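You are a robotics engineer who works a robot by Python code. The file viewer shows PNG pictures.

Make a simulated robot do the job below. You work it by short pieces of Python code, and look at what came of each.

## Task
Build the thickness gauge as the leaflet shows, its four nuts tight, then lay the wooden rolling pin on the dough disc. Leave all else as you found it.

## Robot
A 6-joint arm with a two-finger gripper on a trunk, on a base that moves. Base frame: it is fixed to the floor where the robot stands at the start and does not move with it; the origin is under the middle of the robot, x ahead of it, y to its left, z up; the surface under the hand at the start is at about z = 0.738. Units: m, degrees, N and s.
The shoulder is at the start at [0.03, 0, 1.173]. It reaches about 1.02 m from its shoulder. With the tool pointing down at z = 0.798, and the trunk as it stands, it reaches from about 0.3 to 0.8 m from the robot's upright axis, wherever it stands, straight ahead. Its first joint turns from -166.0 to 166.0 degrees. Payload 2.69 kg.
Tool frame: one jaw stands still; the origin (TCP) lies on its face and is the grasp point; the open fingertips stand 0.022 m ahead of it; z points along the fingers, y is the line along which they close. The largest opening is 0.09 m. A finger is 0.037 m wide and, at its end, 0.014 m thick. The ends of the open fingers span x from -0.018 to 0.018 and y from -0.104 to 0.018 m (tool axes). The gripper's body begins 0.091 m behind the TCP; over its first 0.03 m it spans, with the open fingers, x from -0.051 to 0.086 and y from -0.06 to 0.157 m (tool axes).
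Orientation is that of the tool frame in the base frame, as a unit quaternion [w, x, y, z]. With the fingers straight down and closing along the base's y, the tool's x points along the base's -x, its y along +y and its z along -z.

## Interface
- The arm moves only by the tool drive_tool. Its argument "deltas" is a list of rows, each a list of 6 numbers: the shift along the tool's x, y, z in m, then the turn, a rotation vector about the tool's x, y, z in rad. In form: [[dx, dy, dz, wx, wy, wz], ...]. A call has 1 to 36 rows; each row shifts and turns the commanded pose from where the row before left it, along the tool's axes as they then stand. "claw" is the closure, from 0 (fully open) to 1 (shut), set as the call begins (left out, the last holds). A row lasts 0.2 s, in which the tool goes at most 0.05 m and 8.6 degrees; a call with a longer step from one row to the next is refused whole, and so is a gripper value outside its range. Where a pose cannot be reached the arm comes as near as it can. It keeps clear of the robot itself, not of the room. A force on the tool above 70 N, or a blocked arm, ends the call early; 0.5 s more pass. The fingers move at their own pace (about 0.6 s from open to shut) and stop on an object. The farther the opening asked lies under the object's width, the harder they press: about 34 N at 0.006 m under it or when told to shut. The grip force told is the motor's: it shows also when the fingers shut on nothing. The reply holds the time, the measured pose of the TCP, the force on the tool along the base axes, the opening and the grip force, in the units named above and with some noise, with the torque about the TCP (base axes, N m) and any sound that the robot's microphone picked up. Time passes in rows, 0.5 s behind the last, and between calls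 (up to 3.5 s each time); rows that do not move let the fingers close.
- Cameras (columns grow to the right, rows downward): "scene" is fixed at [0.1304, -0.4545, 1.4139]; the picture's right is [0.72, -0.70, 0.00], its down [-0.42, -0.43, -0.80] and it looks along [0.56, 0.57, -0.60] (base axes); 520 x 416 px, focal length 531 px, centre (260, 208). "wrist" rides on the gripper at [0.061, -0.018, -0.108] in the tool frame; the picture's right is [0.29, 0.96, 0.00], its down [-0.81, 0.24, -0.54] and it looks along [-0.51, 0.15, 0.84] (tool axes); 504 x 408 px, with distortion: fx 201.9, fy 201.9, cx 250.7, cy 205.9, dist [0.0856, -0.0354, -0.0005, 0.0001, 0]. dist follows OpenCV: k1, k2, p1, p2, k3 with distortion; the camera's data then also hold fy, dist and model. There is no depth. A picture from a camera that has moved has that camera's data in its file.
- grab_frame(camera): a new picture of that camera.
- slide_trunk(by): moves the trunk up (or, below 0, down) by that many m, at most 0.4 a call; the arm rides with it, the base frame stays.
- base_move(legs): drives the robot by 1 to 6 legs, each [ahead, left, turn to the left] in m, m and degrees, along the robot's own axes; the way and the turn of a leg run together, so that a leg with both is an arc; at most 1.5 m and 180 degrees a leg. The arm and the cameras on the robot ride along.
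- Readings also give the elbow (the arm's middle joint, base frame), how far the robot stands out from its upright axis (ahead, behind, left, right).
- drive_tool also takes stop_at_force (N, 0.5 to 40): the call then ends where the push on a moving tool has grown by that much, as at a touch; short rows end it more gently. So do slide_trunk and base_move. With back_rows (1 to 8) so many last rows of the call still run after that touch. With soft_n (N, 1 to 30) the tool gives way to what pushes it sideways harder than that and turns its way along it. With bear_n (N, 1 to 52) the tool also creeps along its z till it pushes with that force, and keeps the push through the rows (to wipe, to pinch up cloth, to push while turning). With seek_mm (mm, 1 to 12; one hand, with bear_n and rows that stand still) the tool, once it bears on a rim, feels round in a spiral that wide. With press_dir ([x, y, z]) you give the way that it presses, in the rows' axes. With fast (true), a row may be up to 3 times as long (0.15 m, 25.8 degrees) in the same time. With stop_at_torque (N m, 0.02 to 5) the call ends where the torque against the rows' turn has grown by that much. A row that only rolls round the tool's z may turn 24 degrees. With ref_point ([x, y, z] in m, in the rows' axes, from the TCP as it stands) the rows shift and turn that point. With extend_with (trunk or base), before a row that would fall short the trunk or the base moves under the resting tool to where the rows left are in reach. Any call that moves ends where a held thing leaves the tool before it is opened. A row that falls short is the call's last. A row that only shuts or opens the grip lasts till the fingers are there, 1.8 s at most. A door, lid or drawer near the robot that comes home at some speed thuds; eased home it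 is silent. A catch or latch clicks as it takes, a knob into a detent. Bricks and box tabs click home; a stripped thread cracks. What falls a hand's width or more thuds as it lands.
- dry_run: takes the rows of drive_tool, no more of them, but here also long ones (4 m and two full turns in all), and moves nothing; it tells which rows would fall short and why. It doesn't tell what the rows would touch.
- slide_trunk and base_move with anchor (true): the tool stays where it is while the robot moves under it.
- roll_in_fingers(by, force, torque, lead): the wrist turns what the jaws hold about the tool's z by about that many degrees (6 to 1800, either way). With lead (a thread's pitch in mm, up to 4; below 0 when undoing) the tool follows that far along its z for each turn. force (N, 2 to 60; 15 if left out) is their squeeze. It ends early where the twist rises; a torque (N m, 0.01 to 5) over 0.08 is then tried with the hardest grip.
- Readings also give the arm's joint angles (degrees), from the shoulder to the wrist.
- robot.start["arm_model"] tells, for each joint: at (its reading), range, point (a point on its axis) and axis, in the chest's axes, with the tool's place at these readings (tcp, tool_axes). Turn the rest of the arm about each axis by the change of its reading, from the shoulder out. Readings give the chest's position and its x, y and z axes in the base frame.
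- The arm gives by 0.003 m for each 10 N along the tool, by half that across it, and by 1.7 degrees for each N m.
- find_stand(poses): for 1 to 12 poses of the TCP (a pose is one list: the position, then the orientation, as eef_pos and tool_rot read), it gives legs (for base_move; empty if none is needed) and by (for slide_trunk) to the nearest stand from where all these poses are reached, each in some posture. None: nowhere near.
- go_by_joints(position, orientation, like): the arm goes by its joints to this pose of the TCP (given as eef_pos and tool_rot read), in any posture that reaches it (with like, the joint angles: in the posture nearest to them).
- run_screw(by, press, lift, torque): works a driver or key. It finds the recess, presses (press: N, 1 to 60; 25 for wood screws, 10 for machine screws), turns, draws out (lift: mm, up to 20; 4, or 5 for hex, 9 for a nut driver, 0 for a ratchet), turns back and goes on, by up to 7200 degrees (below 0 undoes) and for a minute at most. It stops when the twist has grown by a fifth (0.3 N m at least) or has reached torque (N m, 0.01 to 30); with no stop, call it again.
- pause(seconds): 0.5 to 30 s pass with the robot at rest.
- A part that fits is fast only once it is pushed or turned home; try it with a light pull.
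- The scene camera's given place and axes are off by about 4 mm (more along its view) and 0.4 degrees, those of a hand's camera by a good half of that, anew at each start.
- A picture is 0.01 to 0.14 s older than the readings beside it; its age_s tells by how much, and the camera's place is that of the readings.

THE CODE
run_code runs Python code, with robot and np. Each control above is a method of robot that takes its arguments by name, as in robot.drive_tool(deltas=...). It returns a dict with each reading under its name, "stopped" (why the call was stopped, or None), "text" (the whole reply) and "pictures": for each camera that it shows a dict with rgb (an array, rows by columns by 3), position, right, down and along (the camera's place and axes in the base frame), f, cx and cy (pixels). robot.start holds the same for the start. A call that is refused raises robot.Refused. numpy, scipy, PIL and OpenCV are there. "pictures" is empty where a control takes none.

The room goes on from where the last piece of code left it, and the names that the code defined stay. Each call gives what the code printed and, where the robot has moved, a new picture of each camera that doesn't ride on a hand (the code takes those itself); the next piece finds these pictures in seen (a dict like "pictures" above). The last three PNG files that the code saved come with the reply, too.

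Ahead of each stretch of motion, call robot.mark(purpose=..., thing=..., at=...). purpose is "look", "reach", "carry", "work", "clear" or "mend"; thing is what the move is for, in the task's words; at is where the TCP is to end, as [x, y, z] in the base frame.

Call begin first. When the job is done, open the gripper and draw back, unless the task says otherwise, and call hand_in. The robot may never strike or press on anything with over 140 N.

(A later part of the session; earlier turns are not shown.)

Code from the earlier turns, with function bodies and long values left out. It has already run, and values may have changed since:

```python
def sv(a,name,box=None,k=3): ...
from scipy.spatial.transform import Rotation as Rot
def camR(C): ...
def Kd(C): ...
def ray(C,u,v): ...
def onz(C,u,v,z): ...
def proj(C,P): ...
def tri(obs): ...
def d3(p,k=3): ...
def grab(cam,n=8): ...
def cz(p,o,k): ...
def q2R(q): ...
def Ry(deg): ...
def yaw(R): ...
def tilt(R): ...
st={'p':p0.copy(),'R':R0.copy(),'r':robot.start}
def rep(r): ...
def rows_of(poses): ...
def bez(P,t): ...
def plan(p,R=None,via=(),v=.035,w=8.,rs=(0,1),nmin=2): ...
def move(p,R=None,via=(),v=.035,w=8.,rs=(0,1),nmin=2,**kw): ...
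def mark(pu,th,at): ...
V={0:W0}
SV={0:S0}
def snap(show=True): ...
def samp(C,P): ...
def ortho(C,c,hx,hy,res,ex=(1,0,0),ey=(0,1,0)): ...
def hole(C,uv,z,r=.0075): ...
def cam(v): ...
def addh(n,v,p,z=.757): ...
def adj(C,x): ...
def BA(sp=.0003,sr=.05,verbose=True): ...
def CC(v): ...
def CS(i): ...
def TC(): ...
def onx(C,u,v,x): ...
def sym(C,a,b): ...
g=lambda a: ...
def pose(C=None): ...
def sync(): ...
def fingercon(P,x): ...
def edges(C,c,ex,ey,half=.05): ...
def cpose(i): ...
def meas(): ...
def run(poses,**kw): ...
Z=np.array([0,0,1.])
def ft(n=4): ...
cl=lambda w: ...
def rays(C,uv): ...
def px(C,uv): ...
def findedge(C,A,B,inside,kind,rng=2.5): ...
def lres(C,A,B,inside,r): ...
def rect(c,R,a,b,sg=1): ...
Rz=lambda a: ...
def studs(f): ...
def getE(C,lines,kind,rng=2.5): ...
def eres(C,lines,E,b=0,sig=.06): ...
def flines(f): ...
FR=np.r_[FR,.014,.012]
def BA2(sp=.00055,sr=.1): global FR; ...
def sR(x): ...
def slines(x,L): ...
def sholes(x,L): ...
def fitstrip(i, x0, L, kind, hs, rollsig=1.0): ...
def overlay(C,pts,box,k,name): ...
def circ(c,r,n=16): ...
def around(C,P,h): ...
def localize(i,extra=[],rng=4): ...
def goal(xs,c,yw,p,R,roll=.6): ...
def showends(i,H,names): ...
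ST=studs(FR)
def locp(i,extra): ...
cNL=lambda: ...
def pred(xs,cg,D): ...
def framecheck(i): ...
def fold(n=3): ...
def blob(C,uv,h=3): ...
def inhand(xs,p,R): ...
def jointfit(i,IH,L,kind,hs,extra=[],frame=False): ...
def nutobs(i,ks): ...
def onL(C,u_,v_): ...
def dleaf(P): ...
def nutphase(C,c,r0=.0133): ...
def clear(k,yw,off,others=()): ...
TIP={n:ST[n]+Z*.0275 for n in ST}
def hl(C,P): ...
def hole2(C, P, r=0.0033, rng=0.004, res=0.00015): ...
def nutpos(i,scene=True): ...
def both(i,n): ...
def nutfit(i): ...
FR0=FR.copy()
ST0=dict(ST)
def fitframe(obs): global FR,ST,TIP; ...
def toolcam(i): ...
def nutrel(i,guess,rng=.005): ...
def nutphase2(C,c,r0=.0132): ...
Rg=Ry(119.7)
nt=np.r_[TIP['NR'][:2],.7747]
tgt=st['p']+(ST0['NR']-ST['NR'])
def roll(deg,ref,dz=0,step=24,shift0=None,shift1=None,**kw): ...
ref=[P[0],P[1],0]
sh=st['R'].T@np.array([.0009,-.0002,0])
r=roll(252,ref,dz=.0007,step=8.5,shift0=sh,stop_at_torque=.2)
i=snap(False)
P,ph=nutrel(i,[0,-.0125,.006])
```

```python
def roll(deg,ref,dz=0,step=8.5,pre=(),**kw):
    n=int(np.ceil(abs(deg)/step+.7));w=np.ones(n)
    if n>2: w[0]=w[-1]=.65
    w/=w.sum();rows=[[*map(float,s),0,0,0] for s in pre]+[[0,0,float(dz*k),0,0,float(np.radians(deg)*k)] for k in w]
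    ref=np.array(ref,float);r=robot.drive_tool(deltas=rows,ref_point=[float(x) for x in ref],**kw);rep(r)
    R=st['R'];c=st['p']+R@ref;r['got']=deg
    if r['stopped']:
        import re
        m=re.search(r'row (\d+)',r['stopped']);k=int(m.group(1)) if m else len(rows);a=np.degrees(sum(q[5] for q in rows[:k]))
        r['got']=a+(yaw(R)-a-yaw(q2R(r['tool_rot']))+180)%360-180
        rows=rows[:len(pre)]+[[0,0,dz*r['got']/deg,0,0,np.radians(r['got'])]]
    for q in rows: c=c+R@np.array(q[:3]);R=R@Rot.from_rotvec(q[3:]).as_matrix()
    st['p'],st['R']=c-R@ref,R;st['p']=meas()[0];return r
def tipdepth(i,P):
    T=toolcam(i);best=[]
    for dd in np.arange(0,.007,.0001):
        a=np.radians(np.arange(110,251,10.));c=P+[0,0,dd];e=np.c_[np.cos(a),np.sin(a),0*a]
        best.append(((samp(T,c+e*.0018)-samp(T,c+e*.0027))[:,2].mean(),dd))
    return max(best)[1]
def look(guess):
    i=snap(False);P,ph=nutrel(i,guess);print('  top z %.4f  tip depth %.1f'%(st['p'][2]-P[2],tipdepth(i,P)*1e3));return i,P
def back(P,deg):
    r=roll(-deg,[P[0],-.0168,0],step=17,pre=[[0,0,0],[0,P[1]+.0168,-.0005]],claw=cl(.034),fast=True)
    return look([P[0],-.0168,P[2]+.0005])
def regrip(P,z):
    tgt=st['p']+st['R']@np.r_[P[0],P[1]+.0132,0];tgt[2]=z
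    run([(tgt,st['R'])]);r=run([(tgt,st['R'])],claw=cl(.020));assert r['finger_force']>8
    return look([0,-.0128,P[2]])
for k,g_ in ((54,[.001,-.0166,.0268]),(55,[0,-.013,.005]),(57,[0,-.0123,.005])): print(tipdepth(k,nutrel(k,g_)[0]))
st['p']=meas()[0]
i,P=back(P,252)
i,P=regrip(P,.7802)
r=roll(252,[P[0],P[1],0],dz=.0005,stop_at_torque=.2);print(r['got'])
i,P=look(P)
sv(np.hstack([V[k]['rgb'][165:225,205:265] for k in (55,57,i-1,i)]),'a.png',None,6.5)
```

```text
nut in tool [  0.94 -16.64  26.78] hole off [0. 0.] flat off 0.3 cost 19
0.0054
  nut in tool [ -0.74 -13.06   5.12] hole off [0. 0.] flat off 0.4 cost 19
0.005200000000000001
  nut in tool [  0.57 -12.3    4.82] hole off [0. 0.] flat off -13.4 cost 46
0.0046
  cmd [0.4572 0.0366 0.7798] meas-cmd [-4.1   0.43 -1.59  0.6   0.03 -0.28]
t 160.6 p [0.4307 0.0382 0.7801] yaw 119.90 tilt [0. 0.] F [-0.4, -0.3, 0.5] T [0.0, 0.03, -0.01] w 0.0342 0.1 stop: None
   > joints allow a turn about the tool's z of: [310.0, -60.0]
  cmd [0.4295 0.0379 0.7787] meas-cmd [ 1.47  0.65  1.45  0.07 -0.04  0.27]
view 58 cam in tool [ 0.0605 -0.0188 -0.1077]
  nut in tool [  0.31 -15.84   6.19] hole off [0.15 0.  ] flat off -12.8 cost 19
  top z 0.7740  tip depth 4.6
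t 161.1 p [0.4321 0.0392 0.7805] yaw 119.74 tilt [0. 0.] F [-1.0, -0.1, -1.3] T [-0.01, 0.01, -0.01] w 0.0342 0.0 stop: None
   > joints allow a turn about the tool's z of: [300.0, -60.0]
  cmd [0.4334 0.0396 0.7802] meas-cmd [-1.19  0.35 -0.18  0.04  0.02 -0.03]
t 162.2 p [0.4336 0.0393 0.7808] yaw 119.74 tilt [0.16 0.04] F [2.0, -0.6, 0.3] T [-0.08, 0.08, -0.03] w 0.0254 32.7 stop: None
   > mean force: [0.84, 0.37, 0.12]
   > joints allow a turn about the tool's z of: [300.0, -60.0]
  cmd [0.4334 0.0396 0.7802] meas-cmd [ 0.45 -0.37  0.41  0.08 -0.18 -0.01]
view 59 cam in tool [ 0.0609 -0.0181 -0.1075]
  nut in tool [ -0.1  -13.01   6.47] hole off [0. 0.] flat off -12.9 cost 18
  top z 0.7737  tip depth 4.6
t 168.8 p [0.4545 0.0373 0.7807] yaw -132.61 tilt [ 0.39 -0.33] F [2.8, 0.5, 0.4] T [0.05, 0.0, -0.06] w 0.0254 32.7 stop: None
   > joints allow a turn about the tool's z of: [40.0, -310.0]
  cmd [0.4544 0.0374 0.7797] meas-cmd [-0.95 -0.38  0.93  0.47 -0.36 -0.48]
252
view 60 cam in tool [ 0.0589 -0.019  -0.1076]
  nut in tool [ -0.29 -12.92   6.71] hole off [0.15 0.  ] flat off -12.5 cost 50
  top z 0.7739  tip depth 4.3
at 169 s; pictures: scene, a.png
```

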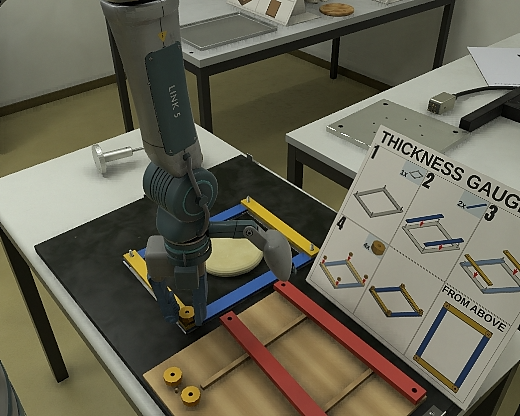

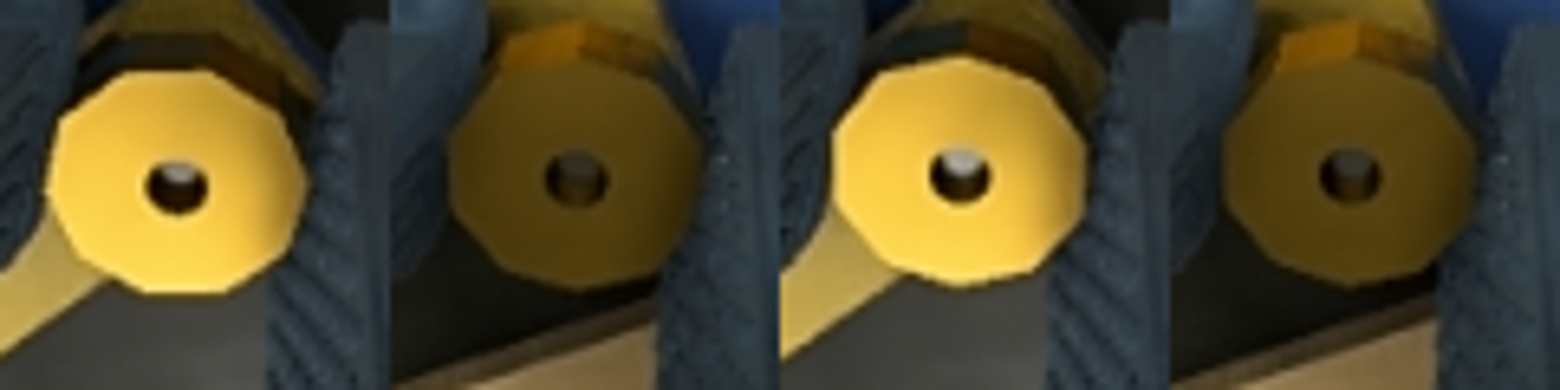

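```python
for k in range(3):
    i,P=back(P,252)
    i,P=regrip(P,.7802)
    r=roll(252,[P[0],P[1],0],dz=.0004,stop_at_torque=.2);print('TURNED',r['got'])
    i,P=look(P)
    if r['stopped']: break
sv(np.hstack([V[k]['rgb'][165:225,205:265] for k in (59,i-1,i)]),'a.png',None,8)
```

```text
t 173.4 p [0.4295 0.0376 0.7815] yaw 119.49 tilt [0.21 0.14] F [-0.3, -1.0, -0.2] T [0.0, 0.02, 0.0] w 0.0336 0.1 stop: None
   > joints allow a turn about the tool's z of: [310.0, -60.0]
  cmd [0.4292 0.037  0.7811] meas-cmd [ 0.41  0.14  0.82  0.13 -0.01 -0.21]
view 61 cam in tool [ 0.0615 -0.0176 -0.1087]
  nut in tool [ -0.07 -17.8    8.41] hole off [0.15 0.  ] flat off -12.4 cost 23
  top z 0.7735  tip depth 3.9
t 174.1 p [0.4325 0.0394 0.7796] yaw 119.43 tilt [0.12 0.2 ] F [-0.7, -0.1, -0.5] T [-0.02, 0.0, 0.0] w 0.0336 0.0 stop: None
   > joints allow a turn about the tool's z of: [300.0, -60.0]
  cmd [0.4336 0.0394 0.7802] meas-cmd [-0.21  0.29 -0.47  0.13  0.08 -0.29]
t 174.7 p [0.433  0.0393 0.7796] yaw 119.43 tilt [0.12 0.2 ] F [0.5, 0.8, -0.1] T [-0.06, 0.07, -0.03] w 0.025 19.5 stop: None
   > mean force: [0.27, 0.79, 0.5]
   > joints allow a turn about the tool's z of: [300.0, -60.0]
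  cmd [0.4336 0.0394 0.7802] meas-cmd [ 0.01  0.31 -0.6   0.19  0.18 -0.19]
view 62 cam in tool [ 0.0607 -0.0195 -0.1076]
  nut in tool [  0.03 -12.89   6.04] hole off [0.15 0.  ] flat off -12.3 cost 19
  top z 0.7742  tip depth 4.1
t 181.7 p [0.4545 0.0376 0.7785] yaw -132.87 tilt [0.31 0.14] F [-4.6, 2.8, 1.7] T [-0.03, -0.09, 0.06] w 0.0239 20.0 stop: None
   > joints allow a turn about the tool's z of: [40.0, -310.0]
  cmd [0.4543 0.0371 0.7798] meas-cmd [-0.01  0.81 -1.23  0.43  0.33 -0.61]
TURNED 252
view 63 cam in tool [ 0.0611 -0.0182 -0.1078]
  nut in tool [ -0.28 -12.27   6.72] hole off [ 0.15 -0.15] flat off 13.2 cost 44
  top z 0.7718  tip depth 3.4
t 186.7 p [0.4326 0.0363 0.7788] yaw 119.49 tilt [0.16 0.04] F [-0.3, 0.3, -0.5] T [-0.02, 0.03, 0.0] w 0.0339 0.1 stop: None
   > joints allow a turn about the tool's z of: [310.0, -60.0]
  cmd [0.4306 0.0374 0.7791] meas-cmd [ 1.74 -0.86 -0.01  0.25 -0.1  -0.24]
view 64 cam in tool [ 0.0602 -0.0175 -0.1082]
  nut in tool [ -1.39 -15.67   6.65] hole off [0.15 0.  ] flat off 14.5 cost 20
  top z 0.7724  tip depth 3.3
t 187.3 p [0.4323 0.0386 0.7808] yaw 119.49 tilt [0.16 0.04] F [-0.8, 0.2, 0.7] T [-0.01, 0.02, -0.01] w 0.0339 0.1 stop: None
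   > joints allow a turn about the tool's z of: [300.0, -60.0]
  cmd [0.4338 0.039  0.7802] meas-cmd [-1.4   0.68  0.35  0.17 -0.04 -0.25]
t 187.9 p [0.4322 0.039  0.7806] yaw 119.49 tilt [0.06 0.1 ] F [1.8, 0.9, 1.2] T [-0.11, 0.1, -0.02] w 0.0261 19.0 stop: None
   > mean force: [0.44, -0.25, 0.0]
   > joints allow a turn about the tool's z of: [300.0, -60.0]
  cmd [0.4338 0.039  0.7802] meas-cmd [-1.5   0.46  0.34  0.23  0.13 -0.15]
view 65 cam in tool [ 0.0605 -0.0186 -0.1073]
  nut in tool [  0.9  -13.11   7.61] hole off [0.3 0. ] flat off 14.8 cost 22
  top z 0.7726  tip depth 3.0
t 194.5 p [0.4532 0.0351 0.7799] yaw -132.61 tilt [ 0.35 -0.22] F [-0.2, 3.0, 0.5] T [0.01, 0.01, 0.0] w 0.0258 32.9 stop: None
   > joints allow a turn about the tool's z of: [40.0, -310.0]
  cmd [0.4547 0.0352 0.7798] meas-cmd [-1.99 -0.42  0.48  0.39 -0.12 -0.42]
TURNED 252
view 66 cam in tool [ 0.0598 -0.0179 -0.1084]
  nut in tool [  1.   -12.94   7.47] hole off [0.3 0. ] flat off 15.8 cost 66
  top z 0.7728  tip depth 2.5
t 199.0 p [0.4297 0.0372 0.7817] yaw 119.59 tilt [0.23 0.4 ] F [-1.0, 0.8, -0.1] T [0.01, 0.0, 0.0] w 0.0335 0.1 stop: None
   > joints allow a turn about the tool's z of: [310.0, -60.0]
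  cmd [0.4288 0.0368 0.7808] meas-cmd [ 1.    0.61  0.43  0.23  0.17 -0.15]
view 67 cam in tool [ 0.0604 -0.0179 -0.1068]
  nut in tool [  0.84 -17.01   9.44] hole off [0.3 0. ] flat off 15.5 cost 16
  top z 0.7718  tip depth 2.4
t 199.7 p [0.4319 0.0375 0.7805] yaw 119.33 tilt [0.27 0.24] F [-0.4, 0.3, -0.1] T [0.02, -0.03, -0.01] w 0.0335 0.1 stop: None
   > joints allow a turn about the tool's z of: [300.0, -60.0]
  cmd [0.4335 0.0385 0.7802] meas-cmd [-0.92 -0.63  0.72  0.33  0.1  -0.48]
t 200.2 p [0.4328 0.0373 0.7811] yaw 119.23 tilt [0.23 0.4 ] F [2.9, 1.6, 0.4] T [-0.09, 0.09, -0.04] w 0.025 20.4 stop: None
   > mean force: [0.99, 0.27, -0.2]
   > joints allow a turn about the tool's z of: [300.0, -60.0]
  cmd [0.4335 0.0385 0.7802] meas-cmd [-0.67 -0.77  0.59  0.31  0.29 -0.43]
view 68 cam in tool [ 0.06   -0.0183 -0.107 ]
  nut in tool [ -0.38 -12.88   8.71] hole off [ 0.3  -0.15] flat off 15.1 cost 38
  top z 0.7715  tip depth 2.5
t 204.2 p [0.4379 0.0552 0.7796] yaw 33.13 tilt [ 0.4  -0.12] F [2.5, -1.6, -0.4] T [0.1, 0.04, -0.17] w 0.024 20.0 stop: stopped in row 12: the torque grew by the amount asked; the commanded pose is now the measured one
   > joints allow a turn about the tool's z of: [210.0, -150.0]
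   > stopped in row 12: the torque grew by the amount asked; the commanded pose is now the measured one
  cmd [0.4371 0.0558 0.7801] meas-cmd [ 1.12 -1.21  0.11  0.21 -0.24  0.03]
TURNED 86.56579924211826
view 69 cam in tool [ 0.0608 -0.019  -0.1088]
  nut in tool [ -0.02 -12.17   9.19] hole off [ 0.3  -0.15] flat off 5.1 cost 80
  top z 0.7710  tip depth 2.3
at 204 s; pictures: scene, a.png
```

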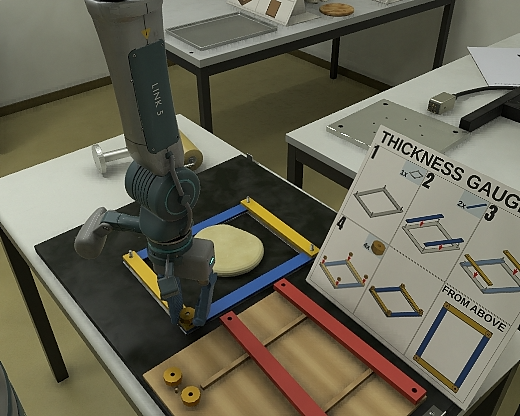

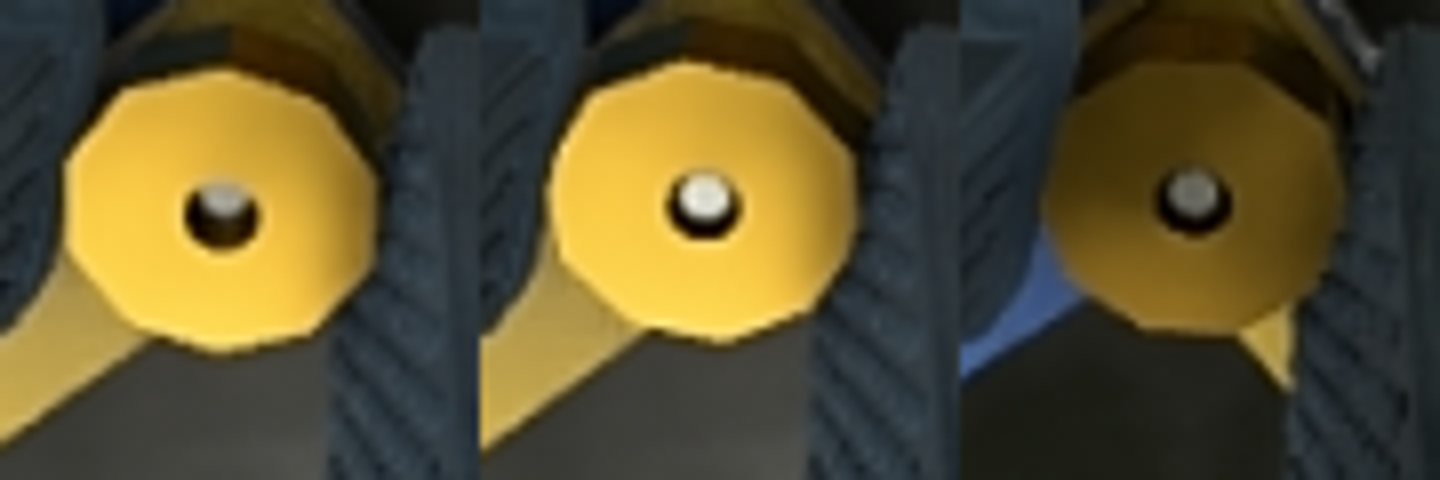

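```python
run([(st['p'],st['R'])],claw=cl(.016))
r=roll(24,[P[0],P[1],0],step=3,stop_at_torque=.65);print('TURNED',r['got'])
i,P=look(P)
sv(np.hstack([V[k]['rgb'][140:230,190:280] for k in (i-1,i)]),'a.png',None,8)
sv(np.hstack([SV[k]['rgb'][175:345,110:340] for k in (i-1,i)]),'b.png',None,3.4)
```

```text
t 204.7 p [0.438  0.0551 0.7796] yaw 33.61 tilt [ 0.4  -0.12] F [1.9, -3.0, -0.1] T [0.16, -0.09, -0.12] w 0.024 33.4 stop: None
   > mean force: [1.52, -1.7, 0.31]
   > joints allow a turn about the tool's z of: [210.0, -150.0]
  cmd [0.4382 0.0546 0.7802] meas-cmd [ 0.21  0.27  0.18  0.27 -0.12  0.34]
t 208.7 p [0.4427 0.0564 0.7802] yaw 10.44 tilt [ 0.25 -0.21] F [-2.0, 0.0, 1.4] T [0.06, 0.06, 0.44] w 0.0246 33.8 stop: None
   > joints allow a turn about the tool's z of: [180.0, -170.0]
  cmd [0.443  0.0564 0.7802] meas-cmd [-0.   -0.16  0.09  0.27 -0.3   1.25]
TURNED 24
view 70 cam in tool [ 0.0605 -0.0183 -0.1076]
  nut in tool [  0.2  -12.36   9.07] hole off [ 0.3  -0.15] flat off -2.4 cost 54
  top z 0.7712  tip depth 2.3
at 209 s; pictures: scene, a.png, b.png
```

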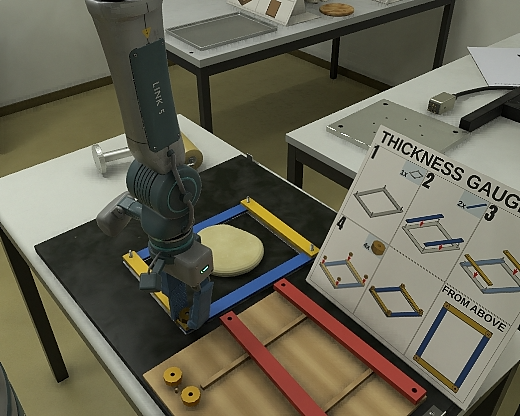

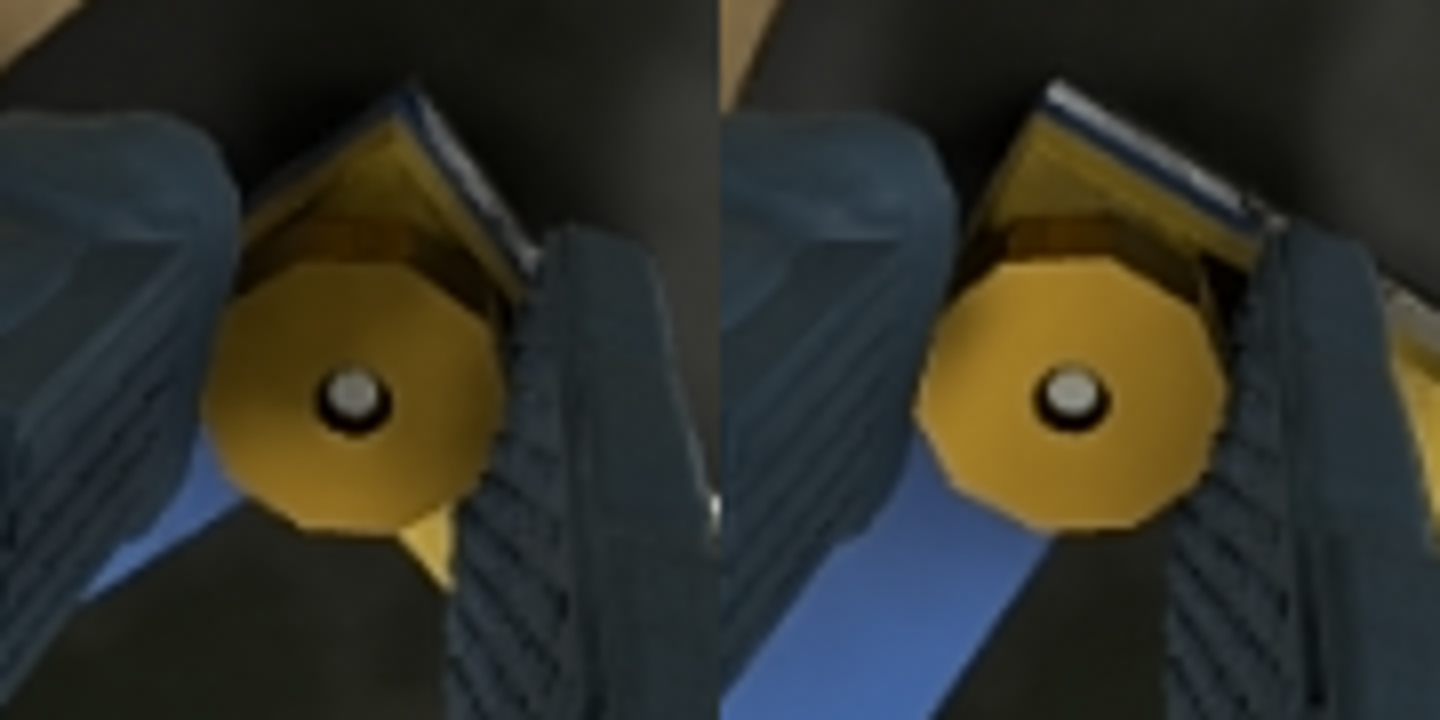

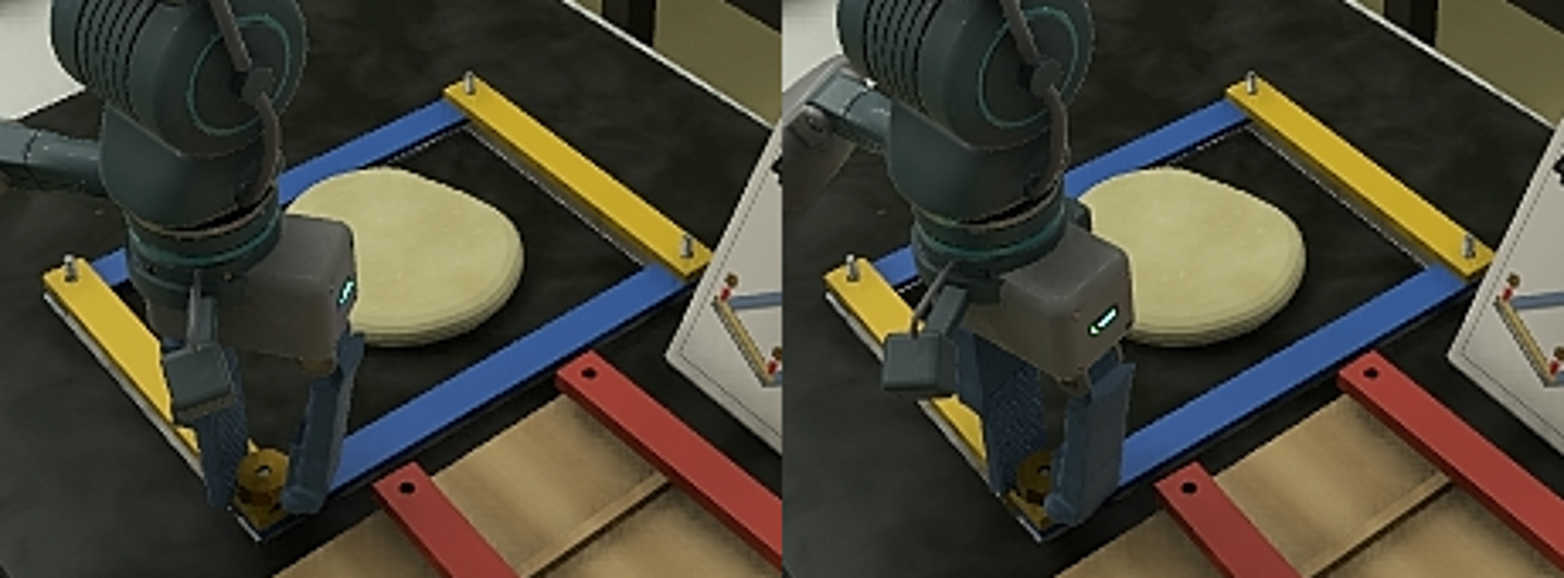

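```python
r=roll(15,[P[0],P[1],0],step=3,stop_at_torque=.25);print('TURNED',r['got'])
i,P=look(P)
sv(np.hstack([SV[k]['rgb'][175:345,110:340] for k in (i-1,i)]),'b.png',None,3.4)
sv(np.hstack([SV[i]['rgb'][y:y+30,x:x+30] for x,y in [(171,302),(115,240),(231,186),(298,232)]]),'c.png',None,13)
```

```text
t 210.3 p [0.4468 0.0579 0.7814] yaw -5.04 tilt [0.35 0.21] F [-1.9, 0.8, 0.7] T [0.1, 0.03, 0.26] w 0.0255 33.7 stop: None
   > joints allow a turn about the tool's z of: [170.0, -190.0]
  cmd [0.4462 0.0563 0.7803] meas-cmd [0.03 1.17 0.26 0.33 0.21 0.9 ]
TURNED 15
view 71 cam in tool [ 0.0619 -0.019  -0.1058]
  nut in tool [  0.76 -12.96   8.33] hole off [0.3 0. ] flat off -16.3 cost 28
  top z 0.7722  tip depth 2.3
at 210 s; pictures: scene, b.png, c.png
```

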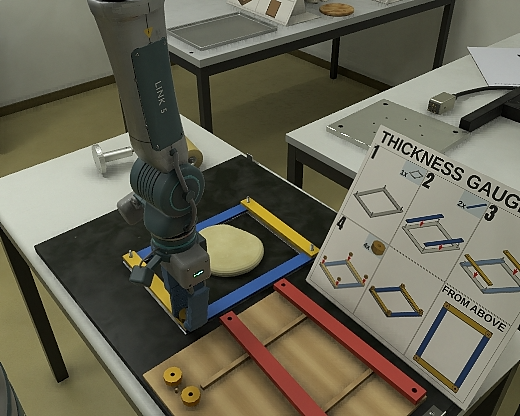

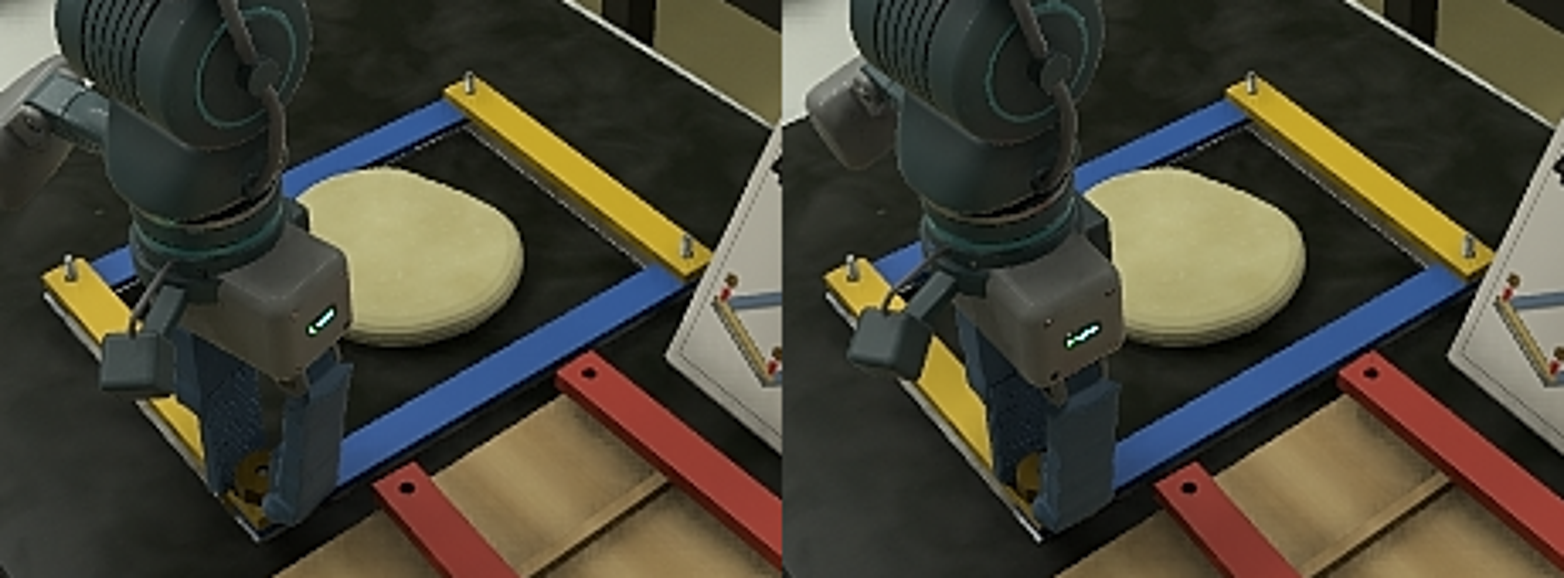

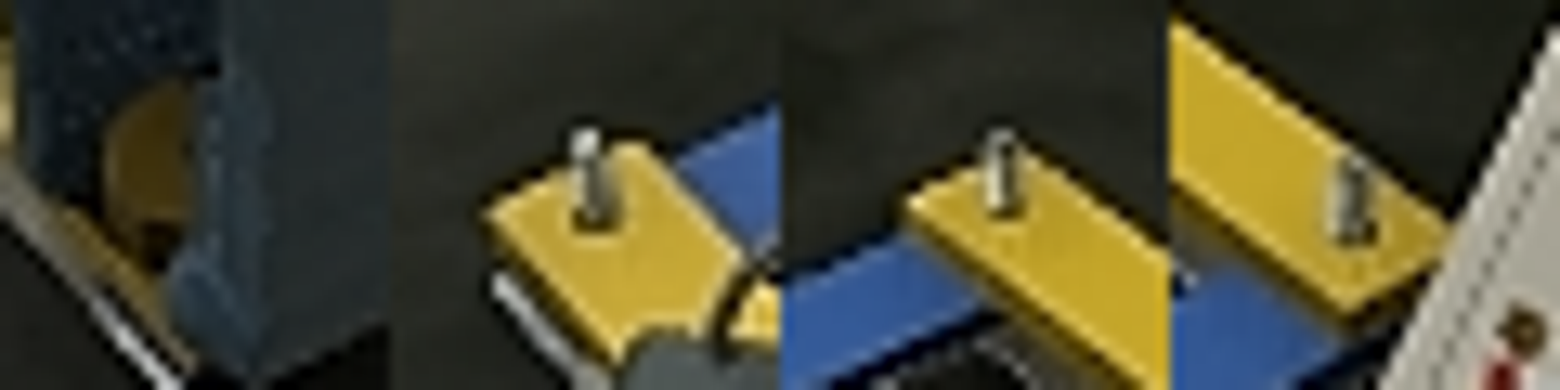

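```python
print(st['p'],yaw(st['R']),P)
i=snap(True); print(i)
```

```text
[0.4462 0.0575 0.7805] -5.8657992421186425 [ 0.0008 -0.013   0.0083]
view 72 cam in tool [ 0.0619 -0.019  -0.1058]
72
at 210 s; pictures: w.png
```

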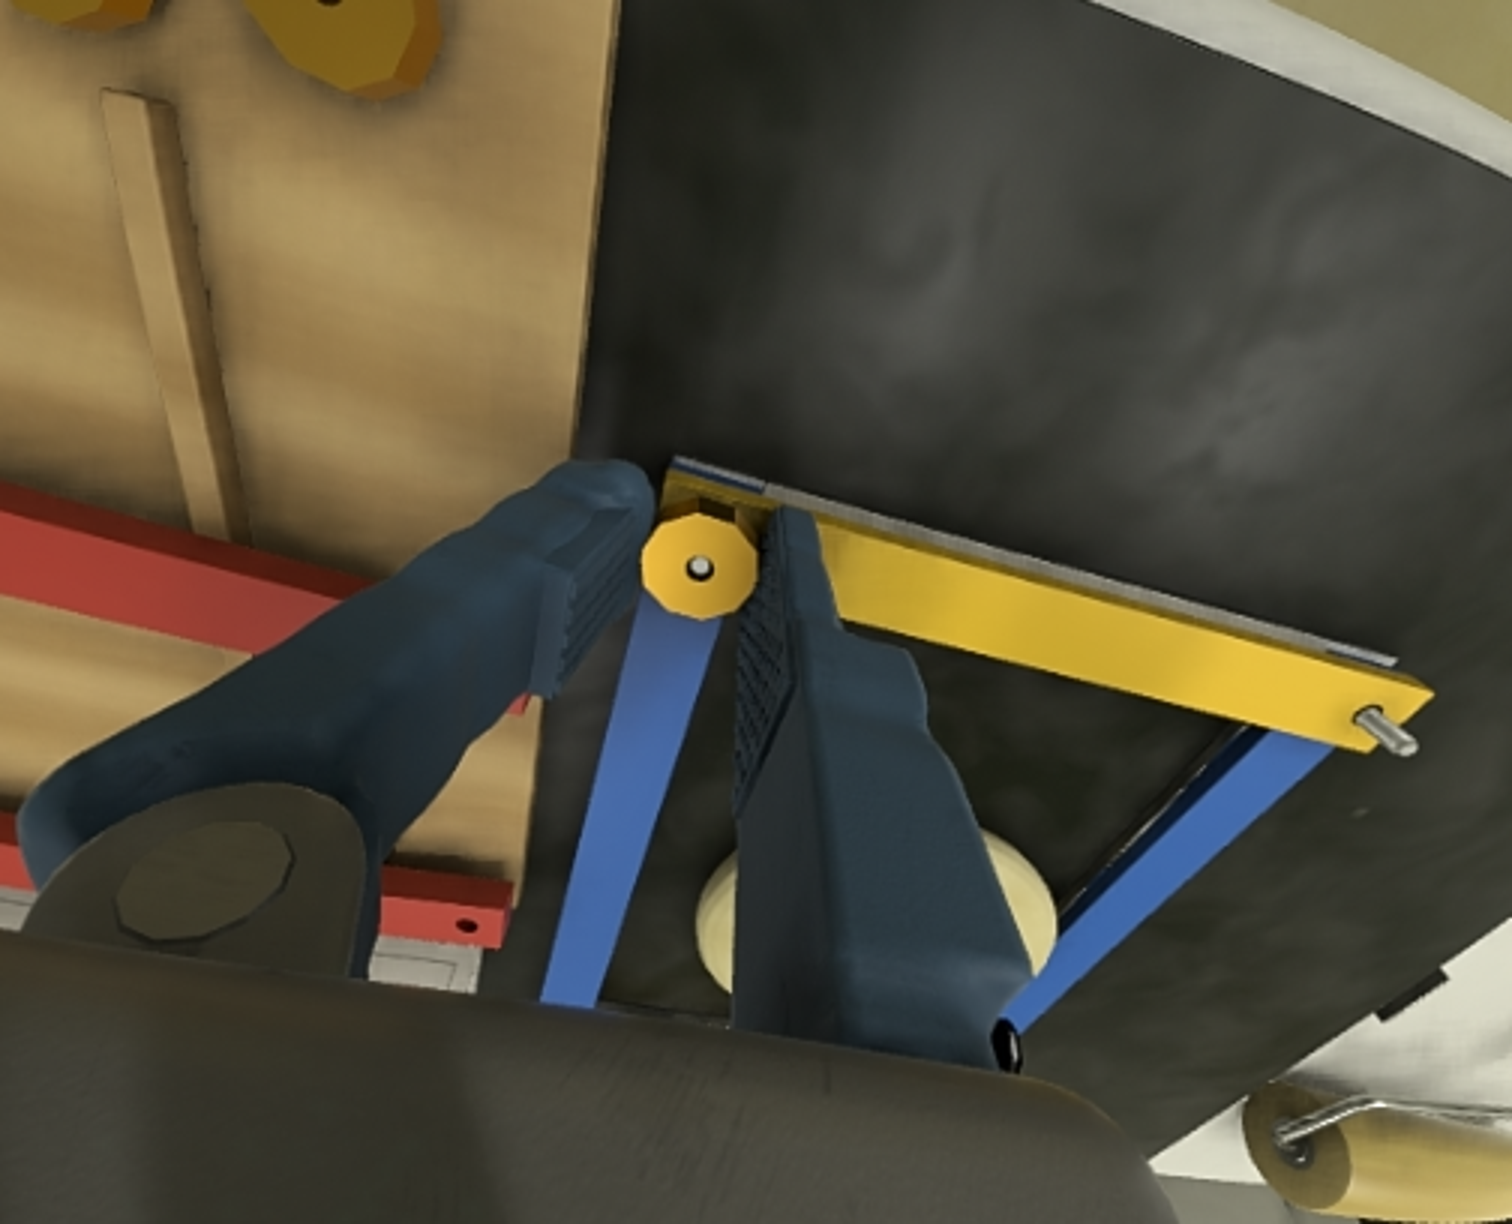

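```python
sv(SV[72]['rgb'],'s.png',None,3)
print(FR,ST,TIP)
print(FR0,ST0)
import dis
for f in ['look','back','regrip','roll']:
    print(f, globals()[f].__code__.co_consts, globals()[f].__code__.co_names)
```

```text
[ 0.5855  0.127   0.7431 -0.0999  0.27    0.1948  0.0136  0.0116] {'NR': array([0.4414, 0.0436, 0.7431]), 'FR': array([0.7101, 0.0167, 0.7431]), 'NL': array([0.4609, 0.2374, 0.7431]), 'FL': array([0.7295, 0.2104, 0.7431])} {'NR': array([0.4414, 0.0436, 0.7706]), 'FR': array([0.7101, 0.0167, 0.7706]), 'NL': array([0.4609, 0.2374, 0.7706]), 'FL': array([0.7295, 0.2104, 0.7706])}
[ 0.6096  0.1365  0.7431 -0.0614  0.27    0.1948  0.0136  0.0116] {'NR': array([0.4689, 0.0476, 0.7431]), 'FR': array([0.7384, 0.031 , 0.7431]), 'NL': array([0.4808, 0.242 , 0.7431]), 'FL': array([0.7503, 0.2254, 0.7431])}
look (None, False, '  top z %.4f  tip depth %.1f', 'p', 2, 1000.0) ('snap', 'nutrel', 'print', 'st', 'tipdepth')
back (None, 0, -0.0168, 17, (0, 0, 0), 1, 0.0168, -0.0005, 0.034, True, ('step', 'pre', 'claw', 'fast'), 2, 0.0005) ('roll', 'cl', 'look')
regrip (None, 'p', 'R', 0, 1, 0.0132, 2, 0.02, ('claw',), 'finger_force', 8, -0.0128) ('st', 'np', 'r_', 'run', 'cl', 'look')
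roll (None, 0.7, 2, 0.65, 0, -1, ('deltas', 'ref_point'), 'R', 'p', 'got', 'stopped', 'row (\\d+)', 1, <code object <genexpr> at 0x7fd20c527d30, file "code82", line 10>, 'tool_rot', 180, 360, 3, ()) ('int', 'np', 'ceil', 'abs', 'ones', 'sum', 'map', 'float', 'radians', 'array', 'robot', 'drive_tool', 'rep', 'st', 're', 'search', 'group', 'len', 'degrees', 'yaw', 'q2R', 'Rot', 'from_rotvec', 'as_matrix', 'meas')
at 210 s; pictures: s.png
```

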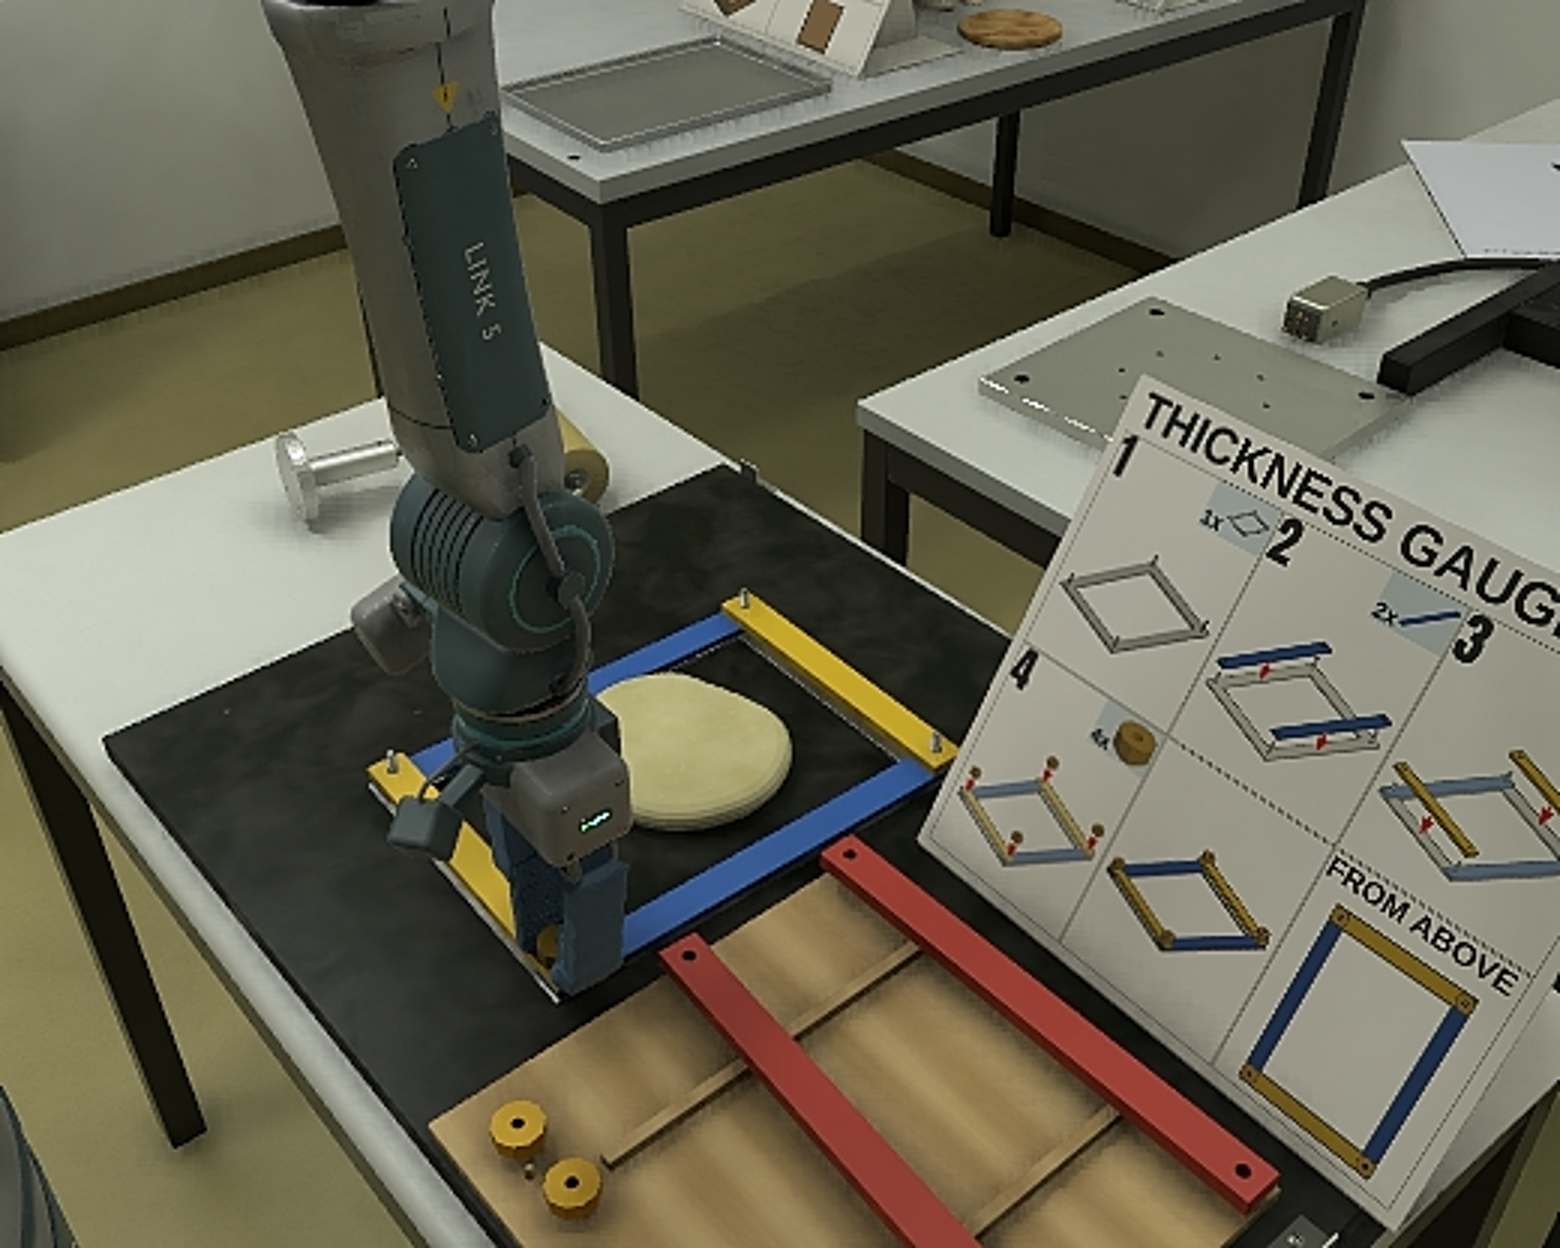

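```python
from PIL import Image
def tipcrops(i,names=('NL','FL','FR'),h=12,k=16,fn='t.png'):
    C=CS(i); ims=[]; org={}
    for n in names:
        uv=np.array(proj(C,TIP[n])).ravel()[:2]
        o=(int(round(uv[0]))-h,int(round(uv[1]))-h); org[n]=o
        a=SV[i]['rgb'][o[1]:o[1]+2*h,o[0]:o[0]+2*h]
        im=np.array(Image.fromarray(a).resize((2*h*k,2*h*k),Image.BICUBIC))
        import cv2
        c=((uv-np.array(o)+.5)*k).astype(int)
        cv2.circle(im,tuple(map(int,c)),3,(255,0,0),-1)
        ims.append(im)
    Image.fromarray(np.hstack(ims)).save(fn); return org
C=CS(71)
obs=[(C,'NL',cz((196,137),(115,240),13),.5),(C,'FL',cz((221,137),(231,186),13),.5),(C,'FR',cz((183,163),(298,232),13),.5),(CC(72),'NL',d3((1407,745)),1.5),(CC(72),'NR',d3((700,566)),1.5)]
fitframe(obs); print(FR,ST)
print(tipcrops(72))
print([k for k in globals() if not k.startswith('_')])
```

```text
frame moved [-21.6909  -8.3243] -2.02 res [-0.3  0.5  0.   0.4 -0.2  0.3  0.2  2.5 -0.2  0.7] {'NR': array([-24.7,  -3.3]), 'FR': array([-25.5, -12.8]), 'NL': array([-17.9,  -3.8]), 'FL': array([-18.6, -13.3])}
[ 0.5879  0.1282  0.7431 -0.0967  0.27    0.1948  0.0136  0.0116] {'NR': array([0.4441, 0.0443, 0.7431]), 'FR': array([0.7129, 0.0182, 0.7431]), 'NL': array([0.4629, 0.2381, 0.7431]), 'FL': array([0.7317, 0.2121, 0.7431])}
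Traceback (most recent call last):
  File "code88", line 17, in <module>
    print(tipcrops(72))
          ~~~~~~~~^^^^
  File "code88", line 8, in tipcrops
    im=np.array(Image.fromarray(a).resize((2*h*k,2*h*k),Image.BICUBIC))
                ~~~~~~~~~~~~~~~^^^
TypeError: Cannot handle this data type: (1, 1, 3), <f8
at 210 s; pictures: none, as the robot has not moved
```

```python
def tipcrops(i,names=('NL','FL','FR'),h=12,k=16,fn='t.png'):
    import cv2
    C=CS(i); ims=[]; org={}
    for n in names:
        uv=np.array(proj(C,TIP[n])).ravel()[:2]
        o=(int(round(uv[0]))-h,int(round(uv[1]))-h); org[n]=o
        a=np.clip(SV[i]['rgb'][o[1]:o[1]+2*h,o[0]:o[0]+2*h],0,255).astype(np.uint8)
        im=np.array(Image.fromarray(a).resize((2*h*k,2*h*k),Image.BICUBIC))
        c=((uv-np.array(o)+.5)*k).astype(int)
        cv2.circle(im,tuple(map(int,c)),3,(255,0,0),-1)
        ims.append(im)
    Image.fromarray(np.hstack(ims)).save(fn); return org
tg=st['p']+np.array([0.0265,0.0055,0.0])
mark('mend','thickness gauge frame',tg)
r=move(tg,Ry(yaw(st['R'])+2.2),v=0.004,stop_at_force=30)
i=snap(True)
for n in ST: TIP[n]=ST0[n]+np.array([0,0,.0275])
print(tipcrops(i))
```

```text
t 212.3 p [0.4695 0.0614 0.7779] yaw -3.55 tilt [0.24 0.22] F [-5.0, -2.4, 0.6] T [0.13, 0.12, -0.15] w 0.0255 34.0 stop: None
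   > joints allow a turn about the tool's z of: [160.0, -180.0]
  cmd [0.4727 0.063  0.7805] meas-cmd [-2.17 -2.23 -1.39  0.24  0.28  0.1 ]
view 73 cam in tool [ 0.0586 -0.0191 -0.1101]
{'NL': (125, 233), 'FL': (238, 178), 'FR': (303, 223)}
at 212 s; pictures: scene, w.png, t.png
```

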